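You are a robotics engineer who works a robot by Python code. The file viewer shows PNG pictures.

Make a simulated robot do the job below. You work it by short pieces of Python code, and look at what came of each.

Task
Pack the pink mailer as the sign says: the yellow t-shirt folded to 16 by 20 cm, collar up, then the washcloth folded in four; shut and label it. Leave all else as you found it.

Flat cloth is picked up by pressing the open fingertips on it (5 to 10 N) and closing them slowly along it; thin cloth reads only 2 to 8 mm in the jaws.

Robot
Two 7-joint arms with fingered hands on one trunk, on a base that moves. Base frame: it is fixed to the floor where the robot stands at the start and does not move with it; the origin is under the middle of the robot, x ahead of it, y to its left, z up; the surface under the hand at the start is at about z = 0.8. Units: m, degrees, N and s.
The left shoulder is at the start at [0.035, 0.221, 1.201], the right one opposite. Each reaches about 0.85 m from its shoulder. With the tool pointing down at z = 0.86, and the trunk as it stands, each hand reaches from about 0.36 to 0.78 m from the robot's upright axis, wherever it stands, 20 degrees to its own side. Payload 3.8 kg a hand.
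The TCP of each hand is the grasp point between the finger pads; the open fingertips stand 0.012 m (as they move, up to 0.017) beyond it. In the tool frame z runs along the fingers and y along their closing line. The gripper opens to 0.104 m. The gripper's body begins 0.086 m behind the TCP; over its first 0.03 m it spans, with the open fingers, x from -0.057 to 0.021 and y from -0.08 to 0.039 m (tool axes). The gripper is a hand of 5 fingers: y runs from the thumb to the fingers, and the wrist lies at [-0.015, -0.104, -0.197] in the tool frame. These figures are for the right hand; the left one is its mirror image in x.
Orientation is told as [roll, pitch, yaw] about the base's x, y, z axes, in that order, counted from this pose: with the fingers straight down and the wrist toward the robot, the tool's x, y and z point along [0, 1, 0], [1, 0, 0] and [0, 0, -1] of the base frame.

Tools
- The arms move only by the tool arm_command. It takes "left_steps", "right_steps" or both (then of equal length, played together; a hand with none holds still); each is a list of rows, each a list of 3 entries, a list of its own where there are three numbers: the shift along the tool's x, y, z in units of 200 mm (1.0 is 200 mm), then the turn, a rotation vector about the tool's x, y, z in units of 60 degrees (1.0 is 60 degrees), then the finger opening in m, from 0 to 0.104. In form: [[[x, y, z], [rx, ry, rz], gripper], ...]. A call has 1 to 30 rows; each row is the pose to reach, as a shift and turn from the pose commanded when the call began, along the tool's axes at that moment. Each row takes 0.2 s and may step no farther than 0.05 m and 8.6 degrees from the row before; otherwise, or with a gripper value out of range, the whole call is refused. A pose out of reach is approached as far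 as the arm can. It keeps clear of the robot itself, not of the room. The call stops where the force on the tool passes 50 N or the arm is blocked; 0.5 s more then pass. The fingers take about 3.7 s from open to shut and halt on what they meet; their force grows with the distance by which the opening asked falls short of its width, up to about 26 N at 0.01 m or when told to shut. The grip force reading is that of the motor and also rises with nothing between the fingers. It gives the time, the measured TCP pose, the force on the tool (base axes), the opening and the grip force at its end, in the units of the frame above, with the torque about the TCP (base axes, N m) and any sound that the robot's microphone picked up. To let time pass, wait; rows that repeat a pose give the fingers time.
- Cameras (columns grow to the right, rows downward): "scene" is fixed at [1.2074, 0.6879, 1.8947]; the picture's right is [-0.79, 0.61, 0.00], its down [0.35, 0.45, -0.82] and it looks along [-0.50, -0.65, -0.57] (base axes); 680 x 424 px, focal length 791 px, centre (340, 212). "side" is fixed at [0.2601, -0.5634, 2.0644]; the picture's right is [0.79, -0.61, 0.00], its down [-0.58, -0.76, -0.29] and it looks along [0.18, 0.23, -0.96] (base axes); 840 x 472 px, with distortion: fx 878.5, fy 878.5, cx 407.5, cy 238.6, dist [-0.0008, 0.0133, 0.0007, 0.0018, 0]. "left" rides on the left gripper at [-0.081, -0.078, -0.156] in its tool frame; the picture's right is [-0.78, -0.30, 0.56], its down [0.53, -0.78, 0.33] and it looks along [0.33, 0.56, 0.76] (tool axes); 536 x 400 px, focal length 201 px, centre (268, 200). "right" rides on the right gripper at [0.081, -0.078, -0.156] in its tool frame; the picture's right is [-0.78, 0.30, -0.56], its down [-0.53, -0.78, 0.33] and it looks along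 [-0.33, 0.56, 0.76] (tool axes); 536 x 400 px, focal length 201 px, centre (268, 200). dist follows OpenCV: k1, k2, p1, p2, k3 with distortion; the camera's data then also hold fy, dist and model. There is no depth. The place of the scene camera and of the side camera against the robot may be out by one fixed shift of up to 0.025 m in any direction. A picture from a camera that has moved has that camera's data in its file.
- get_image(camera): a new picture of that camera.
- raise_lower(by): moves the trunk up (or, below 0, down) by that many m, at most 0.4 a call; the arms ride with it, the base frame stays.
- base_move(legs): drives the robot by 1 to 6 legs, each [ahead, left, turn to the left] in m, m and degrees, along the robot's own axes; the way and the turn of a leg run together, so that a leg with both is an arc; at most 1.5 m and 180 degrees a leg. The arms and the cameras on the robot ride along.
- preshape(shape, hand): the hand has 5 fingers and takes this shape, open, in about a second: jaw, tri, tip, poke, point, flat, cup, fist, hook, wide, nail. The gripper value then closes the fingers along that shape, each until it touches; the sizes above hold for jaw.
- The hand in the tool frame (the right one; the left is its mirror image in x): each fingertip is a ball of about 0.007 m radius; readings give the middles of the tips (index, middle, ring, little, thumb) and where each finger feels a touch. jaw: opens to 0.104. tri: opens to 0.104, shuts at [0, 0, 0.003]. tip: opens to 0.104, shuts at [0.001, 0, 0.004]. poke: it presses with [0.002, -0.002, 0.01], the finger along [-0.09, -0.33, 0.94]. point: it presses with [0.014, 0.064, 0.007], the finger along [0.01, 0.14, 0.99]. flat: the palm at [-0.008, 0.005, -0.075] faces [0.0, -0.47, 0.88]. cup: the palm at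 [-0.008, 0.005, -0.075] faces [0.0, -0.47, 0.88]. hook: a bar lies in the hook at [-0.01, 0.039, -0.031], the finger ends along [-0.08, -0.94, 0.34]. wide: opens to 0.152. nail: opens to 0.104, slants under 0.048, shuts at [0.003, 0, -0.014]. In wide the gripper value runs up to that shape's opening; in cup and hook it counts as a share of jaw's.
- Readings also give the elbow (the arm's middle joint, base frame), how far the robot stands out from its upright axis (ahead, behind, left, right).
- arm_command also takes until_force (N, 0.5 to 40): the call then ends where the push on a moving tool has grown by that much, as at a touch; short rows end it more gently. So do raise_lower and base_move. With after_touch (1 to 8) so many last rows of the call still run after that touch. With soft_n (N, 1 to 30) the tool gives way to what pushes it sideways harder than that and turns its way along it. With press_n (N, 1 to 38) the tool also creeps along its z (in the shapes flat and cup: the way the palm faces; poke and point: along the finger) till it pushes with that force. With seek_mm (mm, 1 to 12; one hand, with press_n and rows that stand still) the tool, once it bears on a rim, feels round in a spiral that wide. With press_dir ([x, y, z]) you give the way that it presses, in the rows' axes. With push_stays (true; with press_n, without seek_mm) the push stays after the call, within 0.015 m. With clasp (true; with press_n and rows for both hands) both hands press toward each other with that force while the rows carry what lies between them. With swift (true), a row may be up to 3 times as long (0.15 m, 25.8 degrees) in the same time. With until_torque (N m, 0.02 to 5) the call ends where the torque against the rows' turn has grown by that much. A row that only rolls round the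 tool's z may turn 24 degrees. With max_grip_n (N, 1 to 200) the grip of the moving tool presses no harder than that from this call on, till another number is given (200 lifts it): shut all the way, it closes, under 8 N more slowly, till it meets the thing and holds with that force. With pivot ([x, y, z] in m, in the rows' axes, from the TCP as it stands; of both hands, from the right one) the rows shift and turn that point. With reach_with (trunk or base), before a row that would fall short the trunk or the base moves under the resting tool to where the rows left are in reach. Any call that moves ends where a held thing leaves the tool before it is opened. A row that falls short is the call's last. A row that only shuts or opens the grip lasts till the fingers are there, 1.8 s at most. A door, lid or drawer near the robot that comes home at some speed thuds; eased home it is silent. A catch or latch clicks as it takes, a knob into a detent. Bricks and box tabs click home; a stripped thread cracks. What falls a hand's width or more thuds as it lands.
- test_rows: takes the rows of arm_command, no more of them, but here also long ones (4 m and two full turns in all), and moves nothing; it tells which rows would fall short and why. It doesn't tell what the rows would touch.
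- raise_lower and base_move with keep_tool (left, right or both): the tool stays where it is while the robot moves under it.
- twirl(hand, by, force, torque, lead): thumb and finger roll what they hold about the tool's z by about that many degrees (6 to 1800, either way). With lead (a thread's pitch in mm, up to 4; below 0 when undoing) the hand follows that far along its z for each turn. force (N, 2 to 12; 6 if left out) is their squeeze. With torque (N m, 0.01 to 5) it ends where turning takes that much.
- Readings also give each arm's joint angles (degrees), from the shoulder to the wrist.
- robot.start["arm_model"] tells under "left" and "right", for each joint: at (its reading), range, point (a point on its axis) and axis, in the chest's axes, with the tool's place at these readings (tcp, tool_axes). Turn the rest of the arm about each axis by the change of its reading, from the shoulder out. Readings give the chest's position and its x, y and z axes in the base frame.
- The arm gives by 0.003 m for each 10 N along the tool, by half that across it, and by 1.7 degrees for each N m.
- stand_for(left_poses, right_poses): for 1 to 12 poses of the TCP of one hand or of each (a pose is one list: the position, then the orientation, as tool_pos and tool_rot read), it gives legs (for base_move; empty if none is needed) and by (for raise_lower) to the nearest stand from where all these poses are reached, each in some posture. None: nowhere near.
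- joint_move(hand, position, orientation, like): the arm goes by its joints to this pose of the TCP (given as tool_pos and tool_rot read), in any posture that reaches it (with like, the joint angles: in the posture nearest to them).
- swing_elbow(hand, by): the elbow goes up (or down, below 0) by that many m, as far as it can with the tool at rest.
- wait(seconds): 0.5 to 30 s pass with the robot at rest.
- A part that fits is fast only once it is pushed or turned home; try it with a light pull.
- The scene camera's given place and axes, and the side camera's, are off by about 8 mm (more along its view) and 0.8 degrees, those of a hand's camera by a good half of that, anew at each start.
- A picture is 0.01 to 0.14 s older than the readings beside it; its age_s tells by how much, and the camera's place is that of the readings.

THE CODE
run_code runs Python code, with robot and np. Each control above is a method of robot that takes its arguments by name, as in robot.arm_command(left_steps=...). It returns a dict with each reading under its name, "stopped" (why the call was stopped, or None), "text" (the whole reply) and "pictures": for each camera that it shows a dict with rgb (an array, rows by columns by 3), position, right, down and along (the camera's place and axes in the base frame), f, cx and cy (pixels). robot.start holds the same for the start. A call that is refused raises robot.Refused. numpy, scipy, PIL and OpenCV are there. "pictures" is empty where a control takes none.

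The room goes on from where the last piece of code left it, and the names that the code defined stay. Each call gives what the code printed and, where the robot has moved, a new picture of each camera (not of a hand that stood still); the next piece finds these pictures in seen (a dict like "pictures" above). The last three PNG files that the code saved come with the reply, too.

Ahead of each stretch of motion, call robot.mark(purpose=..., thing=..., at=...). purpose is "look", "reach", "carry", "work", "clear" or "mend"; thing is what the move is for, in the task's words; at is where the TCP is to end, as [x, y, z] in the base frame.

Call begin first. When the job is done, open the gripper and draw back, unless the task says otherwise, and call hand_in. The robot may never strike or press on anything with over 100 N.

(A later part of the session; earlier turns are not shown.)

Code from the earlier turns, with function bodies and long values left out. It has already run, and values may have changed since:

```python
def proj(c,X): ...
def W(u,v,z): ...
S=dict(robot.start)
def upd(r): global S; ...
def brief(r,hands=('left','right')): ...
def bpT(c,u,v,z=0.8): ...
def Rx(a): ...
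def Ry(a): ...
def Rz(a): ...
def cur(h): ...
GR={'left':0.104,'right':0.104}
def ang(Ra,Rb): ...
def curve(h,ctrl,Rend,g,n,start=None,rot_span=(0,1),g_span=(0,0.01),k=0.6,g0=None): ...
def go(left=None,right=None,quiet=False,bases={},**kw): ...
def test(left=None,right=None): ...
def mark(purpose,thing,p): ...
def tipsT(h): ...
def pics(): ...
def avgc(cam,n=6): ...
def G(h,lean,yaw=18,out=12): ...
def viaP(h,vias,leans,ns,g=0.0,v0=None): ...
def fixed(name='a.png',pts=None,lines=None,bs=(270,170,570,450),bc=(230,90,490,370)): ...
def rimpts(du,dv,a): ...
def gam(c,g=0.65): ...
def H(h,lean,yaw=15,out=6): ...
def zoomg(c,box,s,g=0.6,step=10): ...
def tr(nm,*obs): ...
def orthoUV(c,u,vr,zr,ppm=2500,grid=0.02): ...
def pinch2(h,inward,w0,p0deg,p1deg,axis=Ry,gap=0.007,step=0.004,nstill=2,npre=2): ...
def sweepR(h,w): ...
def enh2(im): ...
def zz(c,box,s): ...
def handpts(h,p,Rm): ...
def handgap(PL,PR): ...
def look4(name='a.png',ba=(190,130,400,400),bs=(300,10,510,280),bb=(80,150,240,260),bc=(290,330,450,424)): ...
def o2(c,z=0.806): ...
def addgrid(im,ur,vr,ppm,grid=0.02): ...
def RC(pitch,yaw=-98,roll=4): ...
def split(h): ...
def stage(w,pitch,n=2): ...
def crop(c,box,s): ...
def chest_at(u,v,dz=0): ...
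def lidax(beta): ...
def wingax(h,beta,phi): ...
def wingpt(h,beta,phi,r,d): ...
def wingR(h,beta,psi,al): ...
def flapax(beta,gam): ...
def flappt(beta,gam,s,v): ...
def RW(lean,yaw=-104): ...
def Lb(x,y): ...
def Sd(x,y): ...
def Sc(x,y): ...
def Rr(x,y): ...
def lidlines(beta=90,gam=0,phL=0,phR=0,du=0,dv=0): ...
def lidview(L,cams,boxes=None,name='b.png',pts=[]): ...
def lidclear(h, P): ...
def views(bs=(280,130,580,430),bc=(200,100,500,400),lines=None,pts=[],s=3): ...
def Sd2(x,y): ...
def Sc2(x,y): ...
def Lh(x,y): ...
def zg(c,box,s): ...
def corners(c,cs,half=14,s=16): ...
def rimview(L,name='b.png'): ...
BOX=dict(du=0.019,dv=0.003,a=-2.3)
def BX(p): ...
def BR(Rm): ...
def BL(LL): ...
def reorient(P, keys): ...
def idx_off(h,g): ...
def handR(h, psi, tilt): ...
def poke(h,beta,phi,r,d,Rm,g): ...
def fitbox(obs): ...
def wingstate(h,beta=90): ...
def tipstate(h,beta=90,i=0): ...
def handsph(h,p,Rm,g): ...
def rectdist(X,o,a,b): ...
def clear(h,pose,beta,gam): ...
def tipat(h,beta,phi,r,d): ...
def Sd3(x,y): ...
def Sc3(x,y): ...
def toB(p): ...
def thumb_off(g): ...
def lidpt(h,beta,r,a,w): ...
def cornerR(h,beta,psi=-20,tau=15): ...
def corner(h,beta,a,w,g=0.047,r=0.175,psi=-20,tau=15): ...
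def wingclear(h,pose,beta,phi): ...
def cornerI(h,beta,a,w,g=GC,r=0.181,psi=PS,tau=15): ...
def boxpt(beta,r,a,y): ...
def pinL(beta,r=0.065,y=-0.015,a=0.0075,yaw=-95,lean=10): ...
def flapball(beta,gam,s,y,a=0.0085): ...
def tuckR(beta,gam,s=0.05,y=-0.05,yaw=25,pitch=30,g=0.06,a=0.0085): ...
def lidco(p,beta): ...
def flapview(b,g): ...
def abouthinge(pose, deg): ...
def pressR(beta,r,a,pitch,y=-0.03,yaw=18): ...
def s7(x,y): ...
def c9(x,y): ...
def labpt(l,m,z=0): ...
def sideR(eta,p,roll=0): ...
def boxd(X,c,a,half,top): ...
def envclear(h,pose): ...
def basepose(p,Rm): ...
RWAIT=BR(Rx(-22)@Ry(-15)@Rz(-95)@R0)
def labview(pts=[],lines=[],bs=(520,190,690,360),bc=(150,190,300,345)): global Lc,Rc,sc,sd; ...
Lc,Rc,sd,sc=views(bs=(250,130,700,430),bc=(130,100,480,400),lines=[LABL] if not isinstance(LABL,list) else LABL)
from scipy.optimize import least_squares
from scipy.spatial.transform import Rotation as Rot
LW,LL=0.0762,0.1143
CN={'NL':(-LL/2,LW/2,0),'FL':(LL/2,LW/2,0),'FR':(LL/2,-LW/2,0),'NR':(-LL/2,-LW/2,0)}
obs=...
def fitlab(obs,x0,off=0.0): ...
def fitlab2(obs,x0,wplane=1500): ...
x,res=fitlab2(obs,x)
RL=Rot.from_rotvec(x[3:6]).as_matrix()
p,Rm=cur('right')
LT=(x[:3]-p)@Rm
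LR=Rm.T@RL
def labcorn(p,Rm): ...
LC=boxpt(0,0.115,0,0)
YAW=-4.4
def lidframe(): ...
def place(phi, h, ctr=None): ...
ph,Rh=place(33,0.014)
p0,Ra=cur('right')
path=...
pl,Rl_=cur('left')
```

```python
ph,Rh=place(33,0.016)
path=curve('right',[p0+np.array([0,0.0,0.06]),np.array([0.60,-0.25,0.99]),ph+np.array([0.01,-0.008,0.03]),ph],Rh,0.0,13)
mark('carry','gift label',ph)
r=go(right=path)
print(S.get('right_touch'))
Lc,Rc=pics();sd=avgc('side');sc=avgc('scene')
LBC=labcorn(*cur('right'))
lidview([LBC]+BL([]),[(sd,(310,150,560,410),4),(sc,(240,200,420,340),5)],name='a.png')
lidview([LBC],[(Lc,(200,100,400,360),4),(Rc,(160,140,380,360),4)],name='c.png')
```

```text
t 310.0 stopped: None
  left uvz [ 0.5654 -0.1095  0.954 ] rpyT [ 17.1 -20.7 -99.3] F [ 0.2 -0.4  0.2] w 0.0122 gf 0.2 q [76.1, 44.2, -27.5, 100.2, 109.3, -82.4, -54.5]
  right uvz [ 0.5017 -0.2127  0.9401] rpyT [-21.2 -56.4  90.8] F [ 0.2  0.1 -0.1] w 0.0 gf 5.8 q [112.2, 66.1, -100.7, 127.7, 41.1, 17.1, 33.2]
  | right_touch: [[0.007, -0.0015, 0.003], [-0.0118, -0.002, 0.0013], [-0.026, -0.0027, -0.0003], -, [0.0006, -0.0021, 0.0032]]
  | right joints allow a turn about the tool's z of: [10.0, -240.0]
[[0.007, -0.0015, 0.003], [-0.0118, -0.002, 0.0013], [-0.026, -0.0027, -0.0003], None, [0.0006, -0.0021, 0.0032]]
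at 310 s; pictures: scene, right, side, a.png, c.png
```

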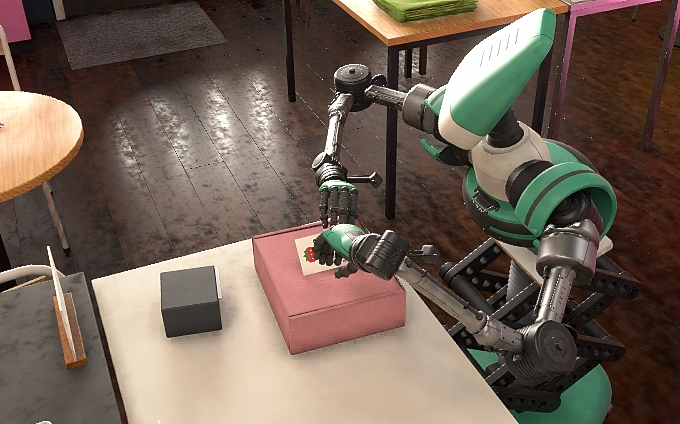

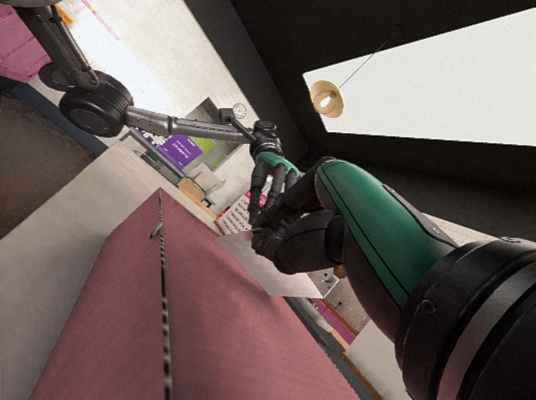

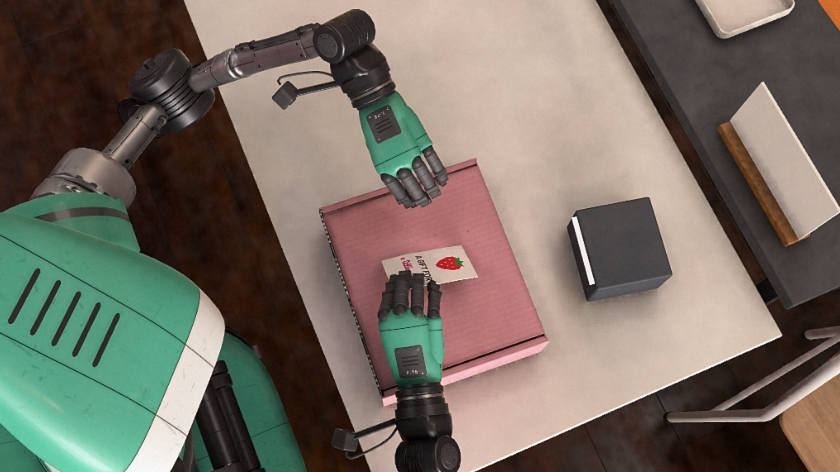

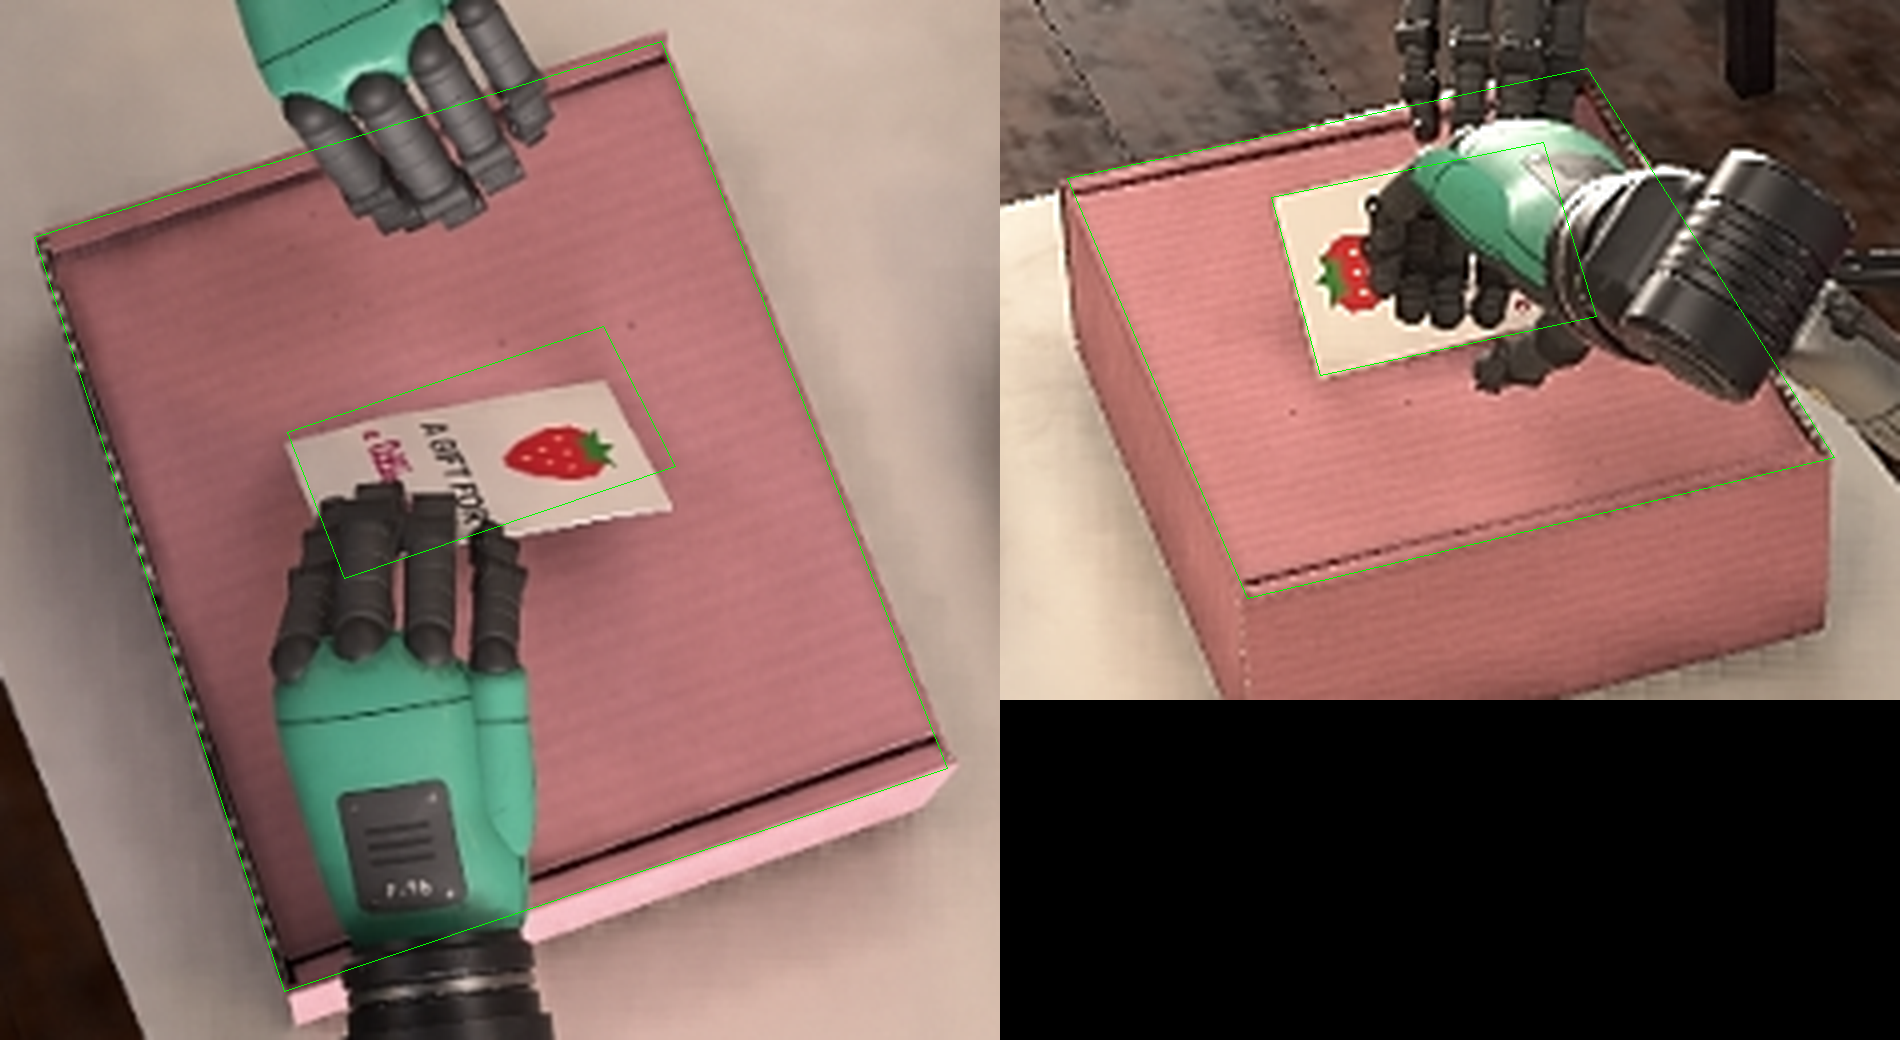

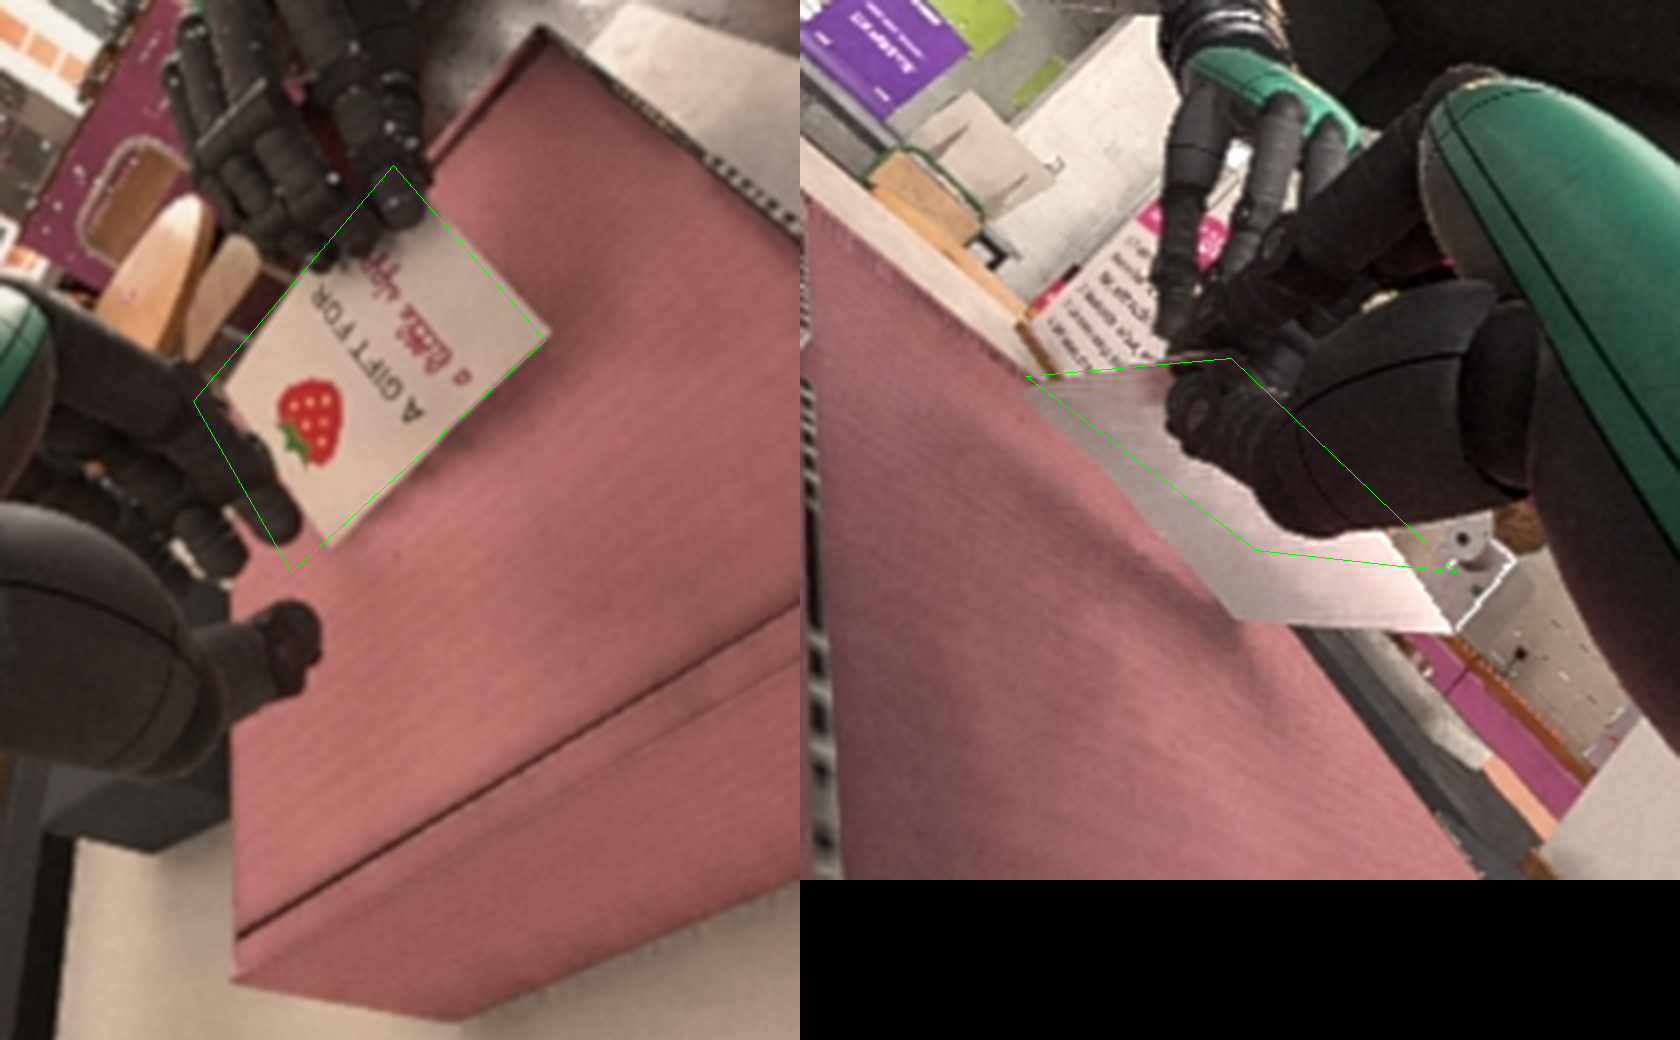

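```python
def cr(c,k,x,y,b,s,ox=0): return (c,k,b[0]+(x-ox)/s,b[1]+y/s)
obs=[cr(sd,'NL',286,441,(310,150),4),cr(sd,'FL',607,379,(310,150),4),cr(sd,'FR',673,511,(310,150),4),
     cr(sc,'FR',1275,198,(240,200),5,1000),cr(sc,'FL',1321,377,(240,200),5,1000),
     cr(Lc,'NL',554,329,(200,100),4),cr(Lc,'FL',331,550,(200,100),4),cr(Lc,'FR',222,385,(200,100),4),
     cr(Rc,'NL',1020,381,(160,140),4,800),cr(Rc,'FL',1238,618,(160,140),4,800),cr(Rc,'FR',1455,634,(160,140),4,800)]
p,Rm=cur('right')
x0=np.r_[p+Rm@LT,Rot.from_matrix(Rm@LR).as_rotvec()]
def rep(x):
    Rl=Rot.from_rotvec(x[3:6]).as_matrix()
    print('axes l',Rl[:,0].round(3),'n',Rl[:,2].round(3),'yaw',np.degrees(np.arctan2(Rl[1,0],Rl[0,0])).round(1))
    print({k:(x[:3]+Rl@np.array(CN[k])).round(4).tolist() for k in CN})
    print('tips in label',((tipsT('right')-x[:3])@Rl).round(4).tolist());print('in tool',((x[:3]-p)@Rm).round(4),(Rm.T@Rl).round(3).tolist())
xa,res=fitlab(obs,x0);print(res.tolist());rep(xa)
xb,res=fitlab2(obs,x0);print(xb[6:].round(4),res);rep(xb)
```

```text
[[-0.3, 0.6], [-0.0, 1.5], [0.2, 1.0], [-0.4, 0.6], [-0.6, 1.0], [-0.9, 0.6], [-0.2, -0.4], [0.9, 0.8], [0.1, 0.1], [0.3, -1.2], [-0.5, -1.3]]
axes l [ 0.976 -0.186 -0.111] n [0.2   0.578 0.791] yaw -10.8
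{'NL': [0.4953, -0.1634, 0.902], 'FL': [0.6069, -0.1847, 0.8894], 'FR': [0.6006, -0.2452, 0.9352], 'NR': [0.489, -0.2239, 0.9478]}
tips in label [[-0.0512, -0.0177, 0.0061], [-0.0354, -0.0244, 0.009], [-0.0209, -0.0311, 0.01], [-0.0085, -0.0472, 0.0114], [-0.0443, -0.0214, -0.0041]]
in tool [-0.0366 -0.0136  0.0339] [[-0.946, 0.271, -0.179], [-0.203, -0.062, 0.977], [0.254, 0.961, 0.114]]
[-0.0011  0.0011  0.0014] [-0.8 -0.2 -0.5  1.2 -0.2 -0.2 -0.1  0.3 -0.2  0.8 -1.   0.3 -0.3 -0.5  0.2  0.7  0.4  0.7  0.3 -0.3 -0.3 -1.3  0.3 -2.9 -0.3  0.3  0.4]
axes l [ 0.975 -0.19  -0.116] n [0.208 0.591 0.78 ] yaw -11.0
{'NL': [0.4961, -0.1635, 0.9018], 'FL': [0.6075, -0.1852, 0.8885], 'FR': [0.6015, -0.245, 0.9354], 'NR': [0.4901, -0.2233, 0.9487]}
tips in label [[-0.0521, -0.018, 0.0052], [-0.0363, -0.0246, 0.0082], [-0.0218, -0.0314, 0.0091], [-0.0094, -0.0475, 0.0103], [-0.0451, -0.0214, -0.005]]
in tool [-0.0374 -0.0136  0.0342] [[-0.944, 0.275, -0.18], [-0.209, -0.079, 0.975], [0.253, 0.958, 0.132]]
at 310 s; pictures: none, as the robot has not moved
```

```python
x=0.5*(xa+xb[:6]);RL=Rot.from_rotvec(x[3:6]).as_matrix();p,Rm=cur('right')
LT=(x[:3]-p)@Rm;LR=Rm.T@RL
for phi in (33,35,37,39):
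    ph,Rh=place(phi,0.0);print(phi,ph.round(4),Rh.round(3).tolist(),envclear('right',(ph,Rh,0))[0],envclear('right',(ph,Rh,0.016))[0],round(ang(Rm,Rh),1))
    X,rad=handsph('right',ph,Rh,0.0);print('   z clear',(X[:,2]-rad-0.889).round(3)[[4,5,6,11,13,14,15,16]],X[14].round(3))
ph,Rh=place(37,0.0)
test(right=curve('right',[ph],Rh,0.0,5))
print(robot.start['arm_model']['left'])
```

```text
33 [ 0.5044 -0.2127  0.9238] [[-0.927, -0.184, 0.327], [0.203, 0.488, 0.849], [-0.316, 0.853, -0.415]] (0.003, 6) (0.001, 6) 10.9
   z clear [ 0.02   0.015  0.006  0.04   0.016 -0.015  0.008 -0.012] [ 0.393 -0.367  0.896]
35 [ 0.5044 -0.2114  0.9255] [[-0.928, -0.181, 0.326], [0.192, 0.517, 0.834], [-0.32, 0.836, -0.445]] (0.008, 6) (0.006, 6) 10.2
   z clear [ 0.022  0.018  0.011  0.045  0.023 -0.007  0.016 -0.003] [ 0.393 -0.366  0.904]
37 [ 0.5045 -0.2101  0.9272] [[-0.928, -0.179, 0.326], [0.182, 0.546, 0.818], [-0.324, 0.818, -0.475]] (0.012, 6) (0.01, 6) 9.9
   z clear [0.023 0.02  0.015 0.051 0.03  0.    0.024 0.006] [ 0.392 -0.366  0.911]
39 [ 0.5046 -0.2087  0.9289] [[-0.929, -0.176, 0.325], [0.171, 0.574, 0.801], [-0.328, 0.799, -0.504]] (0.017, 6) (0.015, 6) 10.0
   z clear [0.025 0.023 0.02  0.056 0.037 0.008 0.032 0.016] [ 0.392 -0.365  0.919]
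every row is in reach
right fingertips at the last pose, as now bent (base frame): [[0.432, -0.323, 0.926], [0.446, -0.331, 0.933], [0.458, -0.341, 0.938], [0.465, -0.356, 0.948], [0.435, -0.333, 0.92]]
{'at': [42.15, 2.26, -44.97, 103.55, 1.93, -101.97, 45.51], 'range': [[-66.0, 170.0], [-23.0, 147.0], [-147.0, 147.0], [2.0, 144.0], [-164.0, 164.0], [-115.0, 115.0], [-172.0, 172.0]], 'point': [[0.0398, 0.1522, 0.0002], [0.0398, 0.2212, 0.0002], [0.0986, 0.2247, -0.0647], [0.2517, 0.2118, -0.2026], [0.3137, 0.1351, -0.1562], [0.3964, -0.0201, -0.019], [0.4332, -0.0203, -0.0599]], 'axis': [[0.0, -1.0, 0.0001], [0.7413, 0.0001, 0.6712], [-0.6707, -0.0393, 0.7407], [-0.5051, -0.707, -0.4949], [-0.3709, 0.6957, -0.6152], [-0.531, -0.7023, -0.474], [-0.6684, 0.0033, 0.7438]], 'slides': [False, False, False, False, False, False, False], 'tcp': [0.5175, -0.0359, -0.2065], 'tool_axes': [[0.0006, 1.0, -0.0039], [0.9963, -0.0003, 0.0861], [0.0861, -0.0039, -0.9963]], '_ax': array([[ 0.    , -1.    ,  0.0001],
       [ 0.7413,  0.0001,  0.6712],
       [-0.6707, -0.0393,  0.7407],
       [-0.5051, -0.707 , -0.4949],
       [-0.3709,  0.6957, -0.6152],
       [-0.531 , -0.7023, -0.474 ],
       [-0.6684,  0.0033,  0.7438]]), '_pt': array([[ 0.0398,  0.1522,  0.0002],
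       [ 0.0398,  0.2212,  0.0002],
       [ 0.0986,  0.2247, -0.0647],
       [ 0.2517,  0.2118, -0.2026],
       [ 0.3137,  0.1351, -0.1562],
       [ 0.3964, -0.0201, -0.019 ],
       [ 0.4332, -0.0203, -0.0599]]), '_R': array([[ 0.0006,  0.9963,  0.0861],
       [ 1.    , -0.0003, -0.0039],
       [-0.0039,  0.0861, -0.9963]])}
at 310 s; pictures: scene, side
```

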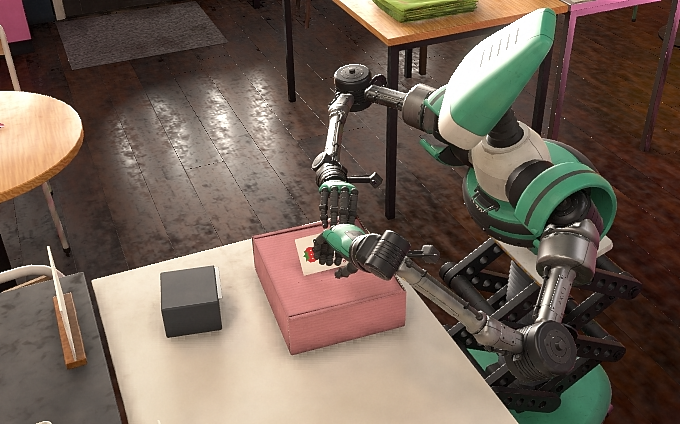

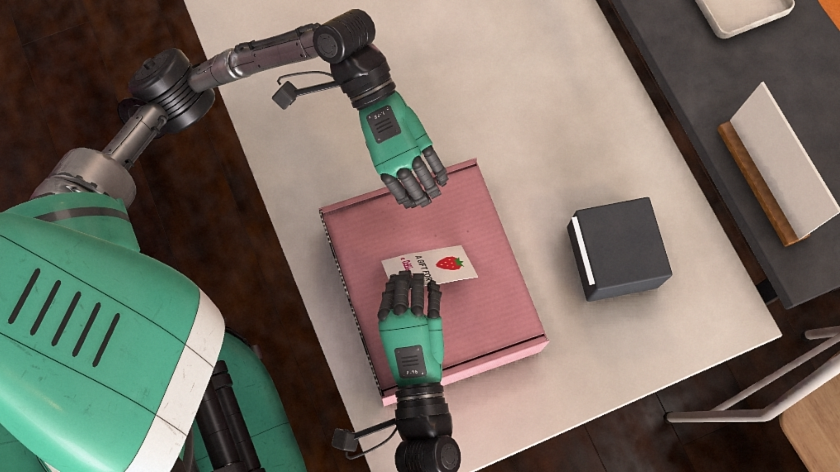

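```python
F=lidframe();C0=np.array([LC[0],LC[1],0.889])
def onlab(l,r,phi,up):
    # point r up the slope from the label's left edge, 'up' along its normal
    return C0+F@(np.array([l,LW/2,0])+Rx(-phi)@np.array([0,-r,up]))
mark('reach','gift label',onlab(-0.005,0.014,37,0.007)+np.array([0,0,0.014]))
r=upd(robot.preshape(shape='poke',hand='left'));brief(r)
print(S['left_fingertips'],S['left_gripper_width']);print(tipsT('left').round(4))
```

```text
t 311.6 stopped: None
  left uvz [ 0.5653 -0.1094  0.954 ] rpyT [ 17.1 -20.7 -99.3] F [ 0.2 -0.4  0.4] w 0.0 gf 0.2 q [76.1, 44.2, -27.5, 100.2, 109.3, -82.4, -54.5]
  right uvz [ 0.5018 -0.2128  0.9402] rpyT [-21.1 -56.4  90.8] F [ 0.1  0.  -0.1] w 0.0 gf 6.3 q [112.3, 66.1, -100.8, 127.7, 41.1, 17.1, 33.3]
  | right_touch: [[0.0065, -0.0021, 0.0042], [-0.0118, -0.0027, 0.0031], [-0.0267, -0.0029, 0.0004], -, [0.0002, -0.0034, 0.0034]]
[[-0.0025, 0.0069, 0.0047], [0.0088, -0.0028, -0.0415], [0.0256, -0.0073, -0.0511], [0.0391, -0.0086, -0.0557], [-0.0101, 0.0012, -0.0387]] 0.0
[[ 0.563  -0.1175  0.9515]
 [ 0.5644 -0.0915  0.9925]
 [ 0.579  -0.0846  1.0041]
 [ 0.5911 -0.0823  1.0115]
 [ 0.5463 -0.0953  0.9862]]
at 312 s; pictures: scene, left, side
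```

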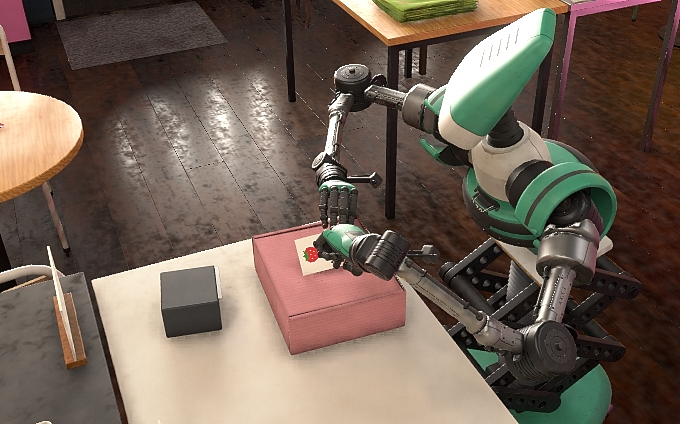

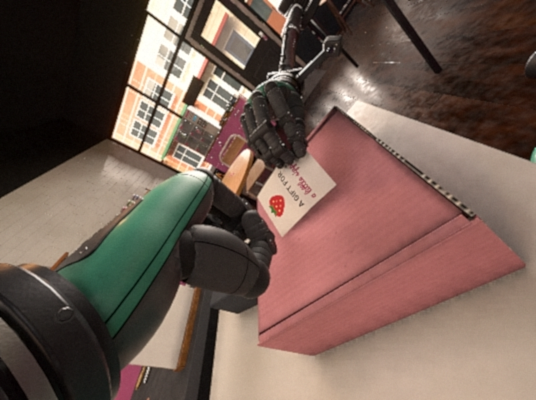

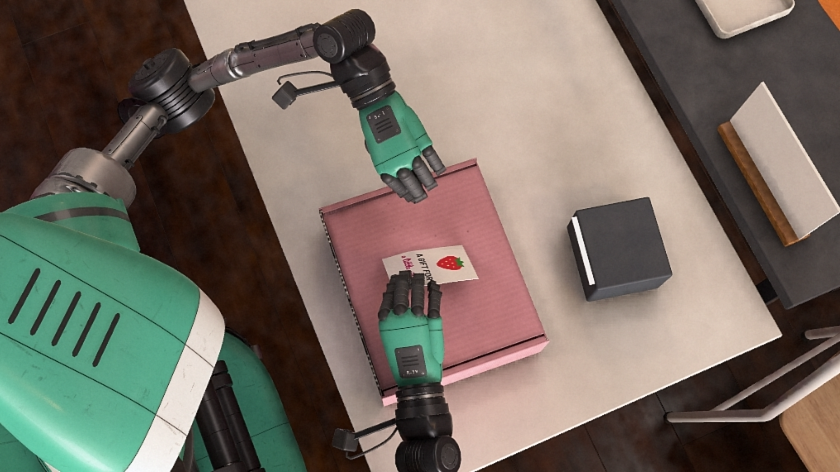

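```python
from scipy.ndimage import map_coordinates
def edgepts(c,x,rng=4,n=24):
    Rl=Rot.from_rotvec(x[3:6]).as_matrix();im=c['rgb'].astype(float);out=[]
    ks=['NL','FL','FR','NR','NL'];ctr=proj(c,W(*x[:3]))
    ratio=im[...,1]/(im[...,0]+1)
    for e in range(4):
        A,B=np.array(CN[ks[e]]),np.array(CN[ks[e+1]])
        a,b=[proj(c,W(*(x[:3]+Rl@q))) for q in (A,B)];d=(b-a)/np.linalg.norm(b-a);nn=np.array([-d[1],d[0]])
        if nn@(a-ctr)<0: nn=-nn
        for t in np.linspace(0.07,0.93,n):
            q=proj(c,W(*(x[:3]+Rl@(A+(B-A)*t))));s=np.arange(-rng,rng+0.01,0.25);P=q[None]+s[:,None]*nn[None]
            g=map_coordinates(im[...,1],[P[:,1]-0.5,P[:,0]-0.5],order=1);rr=map_coordinates(im[...,0],[P[:,1]-0.5,P[:,0]-0.5],order=1)
            if g[:4].mean()/rr[:4].mean()<0.8 or g[-4:].mean()/rr[-4:].mean()>0.72 or rr.min()<90 or g[:4].mean()-g[-4:].mean()<30: continue
            mid=(g[:4].mean()+g[-4:].mean())/2;i=np.where((g[:-1]>=mid)&(g[1:]<mid))[0]
            if len(i)!=1: continue
            i=i[0];ss=s[i]+0.25*(g[i]-mid)/(g[i]-g[i+1]);out.append((e,q+ss*nn))
    return out
def fitedges(cams,x0,flat=None):
    x=np.array(x0[:6],float);ks=['NL','FL','FR','NR','NL']
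    for rng in (6,4,3):
        E=[(c,e,q) for c in cams for e,q in edgepts(c,x,rng)]
        def f(x):
            Rl=Rot.from_rotvec(x[3:6]).as_matrix();pc={id(c):[proj(c,W(*(x[:3]+Rl@np.array(CN[k])))) for k in ks] for c in cams};r=[]
            for c,e,q in E:
                a,b=pc[id(c)][e],pc[id(c)][e+1];d=(b-a)/np.linalg.norm(b-a);r.append(d[0]*(q-a)[1]-d[1]*(q-a)[0])
            return np.r_[r,(x-x0[:6])*np.array([30,30,30,2,2,2])]
        s=least_squares(f,x,loss='soft_l1',f_scale=0.5,x_scale=[.001]*3+[.02]*3);x=s.x
    print('n',[[sum(1 for cc,e,q in E if cc is c and e==k) for k in range(4)] for c in cams],'rms',np.sqrt(np.mean(s.fun**2)).round(2))
    return x
def labc(x):
    Rl=Rot.from_rotvec(x[3:6]).as_matrix();return np.array([x[:3]+Rl@np.array(CN[k]) for k in ('NL','FL','FR','NR','NL')])
Lc,Rc=pics();sd=avgc('side');sc=avgc('scene');p,Rm=cur('right')
xe=fitedges([sd,sc,Lc],x);rep(xe)
# lid seams (dark lines) in the side camera
def seam(c,A,B,z=0.889,rng=5):
    im=c['rgb'].astype(float)[...,0];a,b=proj(c,W(*A)),proj(c,W(*B));d=(b-a)/np.linalg.norm(b-a);nn=np.array([-d[1],d[0]]);o=[]
    for t in np.linspace(0.04,0.96,60):
        q=a+(b-a)*t;s=np.arange(-rng,rng+.01,0.25);P=q[None]+s[:,None]*nn[None];g=map_coordinates(im,[P[:,1]-0.5,P[:,0]-0.5],order=1)
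        if min(g[0],g[-1])<120 or g.min()>0.75*min(g[0],g[-1]): continue
        w=np.clip(0.8*min(g[0],g[-1])-g,0,None);qq=q+nn*(w@s)/w.sum();o.append(bpT(c,qq[0],qq[1],z))
    o=np.array(o);k=np.polyfit(o[:,0]-0.552,o[:,1],1);return len(o),np.degrees(np.arctan(k[0])).round(2),k[1].round(4)
for nm,c in (('side',sd),('scene',sc)):
    for yy in (0.127,-0.127):
        try: print(nm,yy,seam(c,boxpt(0,0,0,yy),boxpt(0,0.23,0,yy)))
        except Exception as e: print(nm,yy,'none')
lidview([labc(xe)],[(sd,(360,225,500,305),5),(sc,(280,220,360,290),6),(Lc,(230,130,360,260),5)],name='a.png')
```

```text
n [[21, 24, 11, 13], [13, 24, 10, 0], [24, 22, 0, 14]] rms 0.49
axes l [ 0.97  -0.207 -0.127] n [0.223 0.552 0.804] yaw -12.0
{'NL': [0.4969, -0.1596, 0.9058], 'FL': [0.6078, -0.1832, 0.8912], 'FR': [0.6005, -0.2448, 0.9355], 'NR': [0.4896, -0.2211, 0.9501]}
tips in label [[-0.0506, -0.0189, 0.0006], [-0.0354, -0.0251, 0.0058], [-0.0202, -0.032, 0.0078], [-0.0083, -0.0476, 0.0095], [-0.044, -0.021, -0.0088]]
in tool [-0.0369 -0.0108  0.0347] [[-0.943, 0.258, -0.211], [-0.228, -0.038, 0.973], [0.243, 0.965, 0.095]]
side 0.127 (39, np.float64(-3.8), np.float64(-0.0741))
side -0.127 (38, np.float64(-4.15), np.float64(-0.3335))
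scene 0.127 (5, np.float64(-5.16), np.float64(-0.0763))
scene -0.127 (4, np.float64(-8.1), np.float64(-0.3364))
at 312 s; pictures: a.png
```

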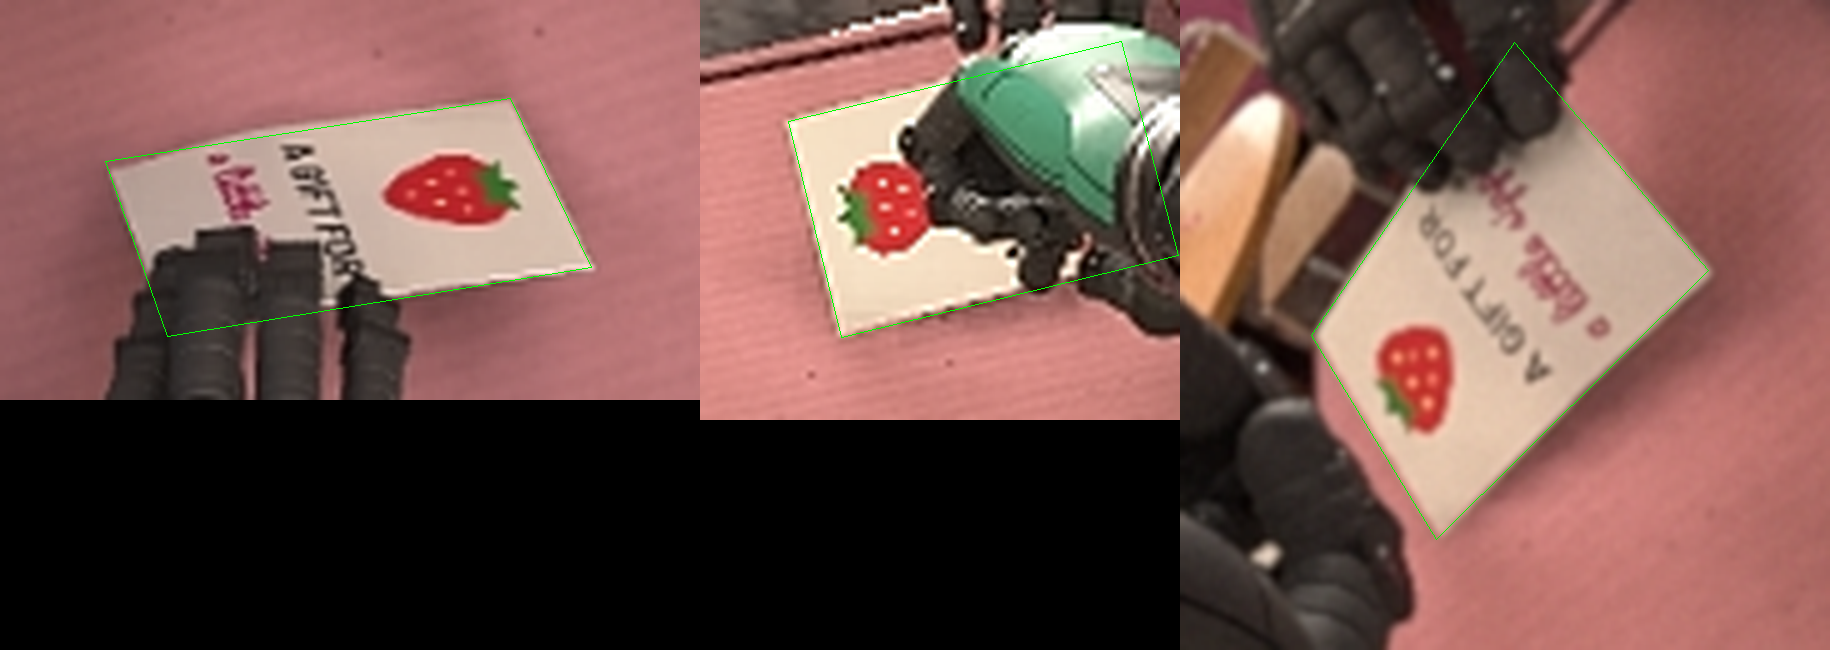

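```python
def segpts(x,nseg=3):
    # x: near-edge middle (3), rotvec of first segment (3), bends
    Rl=Rot.from_rotvec(x[3:6]).as_matrix();c=x[:3].copy();Ls=[c+Rl[:,1]*LW/2];Rs=[c-Rl[:,1]*LW/2]
    for i in range(nseg):
        if i: Rl=Rl@Ry(np.degrees(x[5+i]))
        c=c+Rl[:,0]*LL/nseg;Ls.append(c+Rl[:,1]*LW/2);Rs.append(c-Rl[:,1]*LW/2)
    return np.array(Ls+Rs[::-1]+[Ls[0]])
def polyedge(c,P3,rng):
    im=c['rgb'].astype(float);P2=np.array([proj(c,W(*q)) for q in P3]);ctr=P2[:-1].mean(0);out=[]
    for e in range(len(P3)-1):
        a,b=P2[e],P2[e+1];Ld=np.linalg.norm(b-a);d=(b-a)/Ld;nn=np.array([-d[1],d[0]])
        if nn@(a-ctr)<0: nn=-nn
        for t in np.arange(2,Ld-1.5,1.5):
            q=a+d*t;s=np.arange(-rng,rng+0.01,0.25);P=q[None]+s[:,None]*nn[None]
            g=map_coordinates(im[...,1],[P[:,1]-0.5,P[:,0]-0.5],order=1);rr=map_coordinates(im[...,0],[P[:,1]-0.5,P[:,0]-0.5],order=1)
            gi,go_=g[:4].mean(),g[-4:].mean()
            if gi/rr[:4].mean()<0.8 or go_/rr[-4:].mean()>0.72 or rr.min()<90 or gi-go_<30: continue
            mid=(gi+go_)/2;i=np.where((g[:-1]>=mid)&(g[1:]<mid))[0]
            if len(i)!=1: continue
            i=i[0];out.append((e,q+(s[i]+0.25*(g[i]-mid)/(g[i]-g[i+1]))*nn))
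    return out
def fitseg(cams,x0,nseg=3,extra=[]):
    x=x0.copy()
    for rng in (5,3,3):
        E=[polyedge(c,segpts(x,nseg),rng) for c in cams]
        def f(x):
            P3=segpts(x,nseg);r=[]
            for c,Ec in zip(cams,E):
                P2=np.array([proj(c,W(*q)) for q in P3])
                for e,q in Ec:
                    a,b=P2[e],P2[e+1];d=(b-a)/np.linalg.norm(b-a);r.append(d[0]*(q-a)[1]-d[1]*(q-a)[0])
            for c,k,u,v in extra: r+=list(2*(proj(c,W(*P3[{'NL':0,'FL':nseg,'FR':nseg+1,'NR':2*nseg+1}[k]]))-[u,v]))
            return np.r_[r,(x-x0)*np.r_[30,30,30,[2]*(len(x)-3)]]
        s=least_squares(f,x,loss='soft_l1',f_scale=0.5,x_scale=[.001]*3+[.02]*(len(x)-3));x=s.x
    P3=segpts(x,nseg);d=P3[nseg]-P3[0]
    print('n',[len(e) for e in E],'rms',np.sqrt(np.mean(s.fun**2)).round(2),'bends',np.degrees(x[6:]).round(1),'left edge yaw',np.degrees(np.arctan2(d[1],d[0])).round(1));print(P3[:-1].round(4).tolist())
    return x
Rl=Rot.from_rotvec(xe[3:6]).as_matrix()
for ns in (2,3,4):
    xs=fitseg([sd,sc,Lc],np.r_[xe[:3]-Rl[:,0]*LL/2,xe[3:6],[0]*(ns-1)],ns)
    if ns==3: x3=xs
lidview([segpts(x3)],[(sd,(370,235,490,295),7),(Lc,(245,140,345,245),6),(Rc,(205,215,335,310),4)],name='a.png')
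lidview([],[(sd,(370,235,490,295),7),(Lc,(245,140,345,245),6),(Rc,(205,215,335,310),4)],name='b.png')
```

```text
n [109, 56, 100] rms 0.32 bends [8.9] left edge yaw -11.6
[[0.4972, -0.1612, 0.9033], [0.5535, -0.1701, 0.9003], [0.6081, -0.1839, 0.8902], [0.6006, -0.2456, 0.9343], [0.5461, -0.2318, 0.9444], [0.4897, -0.2229, 0.9474]]
n [106, 56, 99] rms 0.28 bends [10.   2.6] left edge yaw -11.4
[[0.4973, -0.1617, 0.9025], [0.5351, -0.1663, 0.9024], [0.5718, -0.1747, 0.8969], [0.6081, -0.184, 0.8901], [0.6007, -0.2457, 0.9342], [0.5644, -0.2364, 0.9411], [0.5276, -0.228, 0.9466], [0.4898, -0.2234, 0.9466]]
n [105, 55, 97] rms 0.28 bends [10.8  1.8  3.5] left edge yaw -11.3
[[0.4973, -0.162, 0.9021], [0.5258, -0.1648, 0.9031], [0.5535, -0.1706, 0.8996], [0.5811, -0.1769, 0.8955], [0.6082, -0.1842, 0.89], [0.6007, -0.2458, 0.9341], [0.5736, -0.2386, 0.9397], [0.546, -0.2322, 0.9438], [0.5183, -0.2264, 0.9472], [0.4898, -0.2236, 0.9463]]
at 312 s; pictures: a.png, b.png
```

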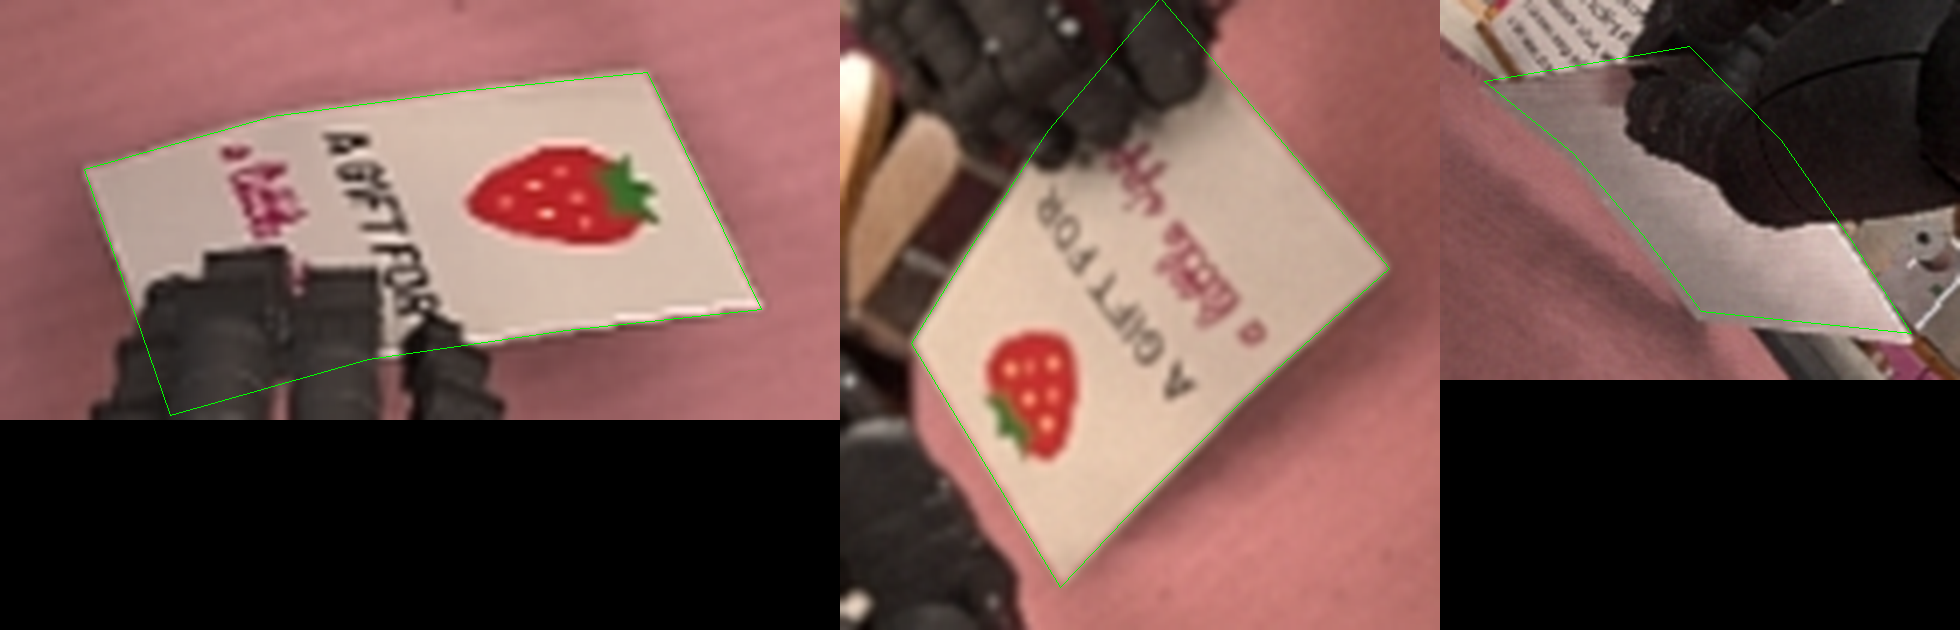

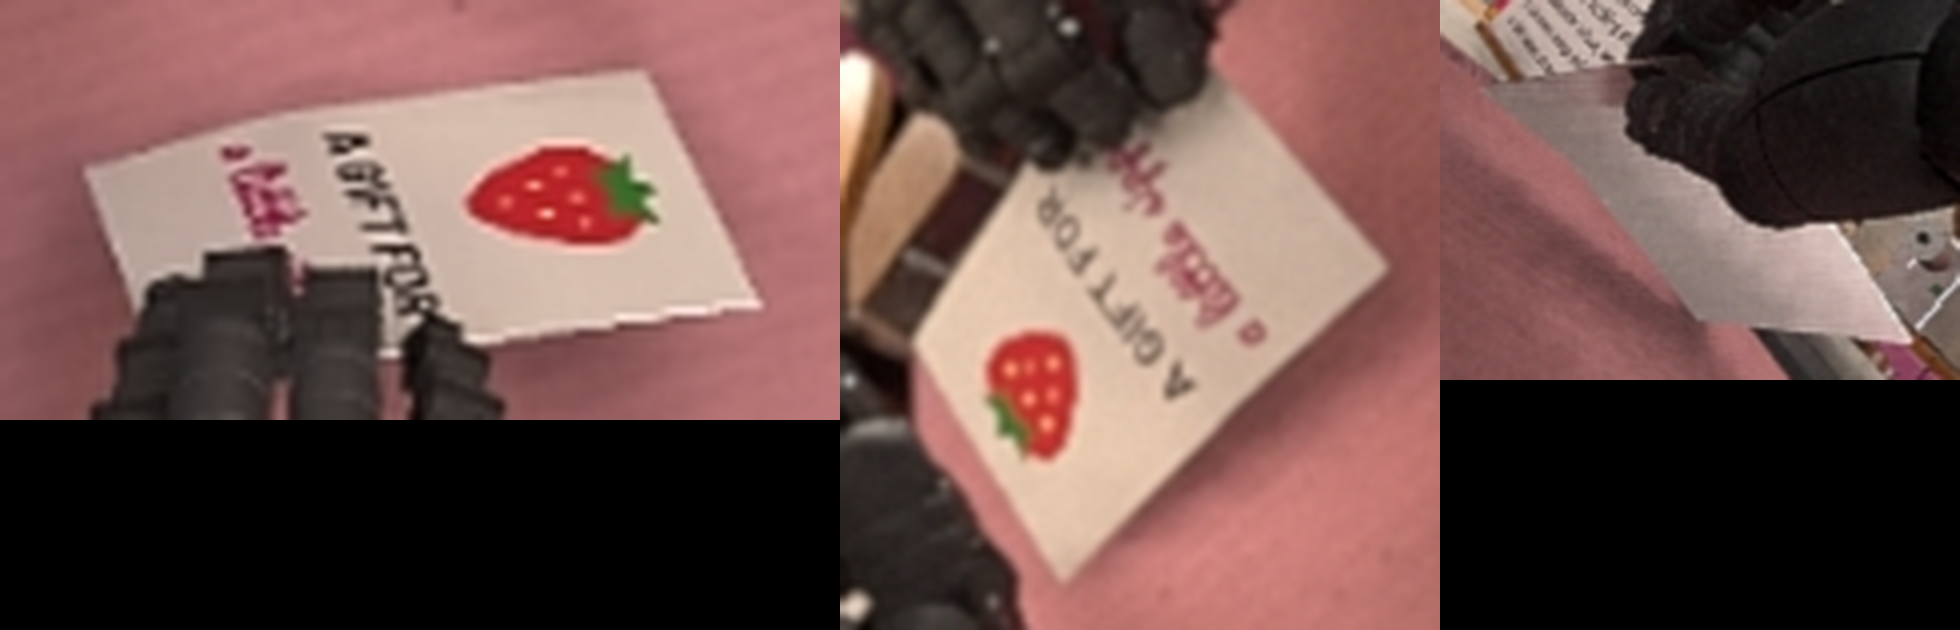

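```python
YAW=-4.0;F=lidframe();C0=np.array([0.552,-0.2038,0.889])
P3=segpts(x3);p,Rm=cur('right')
d=P3[3]-P3[0];Ld=np.linalg.norm(d);d/=Ld;dt=F[:,0]
ax=np.cross(d,dt);Rd=Rot.from_rotvec(ax/np.linalg.norm(ax)*np.arcsin(np.linalg.norm(ax))).as_matrix()
NLt=C0+F@np.array([-Ld/2,LW/2,0.0])
def mv(X,Rd): return NLt+(np.atleast_2d(X)-P3[0])@Rd.T
for extra in (0,):
    Rd2=Rot.from_rotvec(dt*np.radians(-1.0)).as_matrix()@Rd
    ph=mv(p,Rd2)[0];Rh=Rd2@Rm;Q=mv(P3,Rd2);print(ph.round(4),Rh.round(3).tolist(),envclear('right',(ph,Rh,0))[0],round(ang(Rm,Rh),1));print(Q.round(4).tolist())
    w=Q[5]-Q[2];print('tilt',np.degrees(np.arcsin(w[2]/LW)))
RPIN=Rx(-12)@RWAIT;IDX=np.array(S['left_fingertips'][0])
# pin point on the middle third
def pinpt(Q,s=0.65,r=0.013):
    e=Q[1]+(Q[2]-Q[1])*s;w=(Q[5]-Q[2])/LW;l=(Q[2]-Q[1])/np.linalg.norm(Q[2]-Q[1]);n=np.cross(w,l);n*=np.sign(n[2]);return e+w*r+n*0.0075
tipc=pinpt(Q);print('tip',tipc.round(4))
pL=tipc+np.array([0,0.002,0.012])-RPIN@IDX
PR=curve('right',[p+np.array([0,0.001,0.001]),ph+np.array([0,0,0.008]),ph],Rh,0.0,7,rot_span=(0,0.8))
pl,Rl_=cur('left');GR['left']=0.0
PL=curve('left',[pl+np.array([0,-0.025,-0.008]),pL],RPIN,0.0,7)
test(left=PL,right=PR)
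def pokesph(p,Rm):
    Lp=np.array([[-0.0025,0.007,0.0047],[-0.004,0.016,-0.018],[-0.006,0.031,-0.042],[-0.008,0.027,-0.08],[0.011,0.03,-0.04],[0.028,0.028,-0.045],[0.043,0.022,-0.05],[0.009,0.0,-0.04],[-0.010,0.001,-0.039],[-0.005,-0.04,-0.065],[-0.081,-0.078,-0.156],[0.015,-0.104,-0.197]])
    return Lp@Rm.T+p,np.array([.007,.009,.01,.013,.01,.01,.01,.008,.008,.017,.022,.045])
def jawsph(p,Rm,g):
    X,r=handsph('right',p,Rm,g);E=np.array([[x_,0.026+g/2.5,-0.008] for x_ in (0.006,-0.011,-0.028)]+[[x_,0.036+g/4,-0.033] for x_ in (-0.011,-0.028)])
    return np.vstack([X,E@Rm.T+p]),np.r_[r,[0.009]*5]
def gap2(a,b):
    A,ra=pokesph(a[0],a[1]);B,rb=jawsph(*b);D=np.linalg.norm(A[:,None]-B[None],axis=2)-ra[:,None]-rb[None];return round(float(D.min()),3),np.unravel_index(D.argmin(),D.shape)
print([gap2(a,b)[0] for a,b in zip(PL,PR)],gap2((tipc-RPIN@IDX,RPIN),(ph,Rh,0.02)))
A,ra=pokesph(tipc-RPIN@IDX-np.array([0,0,0.01]),RPIN);print((A[:,2]-ra-0.889).round(3),A[-2:].round(3))
A,_=pokesph(*cur('left'));B,_=jawsph(p,Rm,0)
lidview([],[(sd,(350,150,480,320),5),(Rc,(220,120,340,260),5),(Lc,(220,70,340,200),5)],name='a.png',pts=list(A[:9])+list(B[[0,1,2,3,4,7,8,17,18,19,20,21]]))
```

```text
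[ 0.5042 -0.2111  0.9278] [[-0.933, -0.182, 0.309], [0.158, 0.564, 0.81], [-0.322, 0.805, -0.498]] (0.015, 6) 10.4
[[0.4979, -0.1618, 0.888], [0.5357, -0.1615, 0.8927], [0.5736, -0.1651, 0.892], [0.6114, -0.1698, 0.89], [0.6063, -0.231, 0.9351], [0.5686, -0.2263, 0.9371], [0.5307, -0.2227, 0.9378], [0.4928, -0.223, 0.9331], [0.4979, -0.1618, 0.888]]
tilt 36.292728321064935
tip [ 0.56   -0.1699  0.906 ]
every row is in reach
left fingertips at the last pose, as now bent (base frame): [[0.499, -0.304, 0.919], [0.509, -0.272, 0.953], [0.525, -0.267, 0.963], [0.538, -0.266, 0.969], [0.49, -0.272, 0.948]]
right fingertips at the last pose, as now bent (base frame): [[0.431, -0.325, 0.926], [0.445, -0.332, 0.933], [0.458, -0.341, 0.939], [0.465, -0.356, 0.949], [0.435, -0.334, 0.919]]
[0.074, 0.067, 0.059, 0.049, 0.041, 0.034, 0.031] (0.027, (np.int64(2), np.int64(19)))
[0.    0.021 0.046 0.071 0.049 0.056 0.061 0.034 0.029 0.02  0.046 0.068] [[ 0.46  -0.01   0.957]
 [ 0.547  0.035  1.002]]
at 312 s; pictures: scene, side, a.png
```

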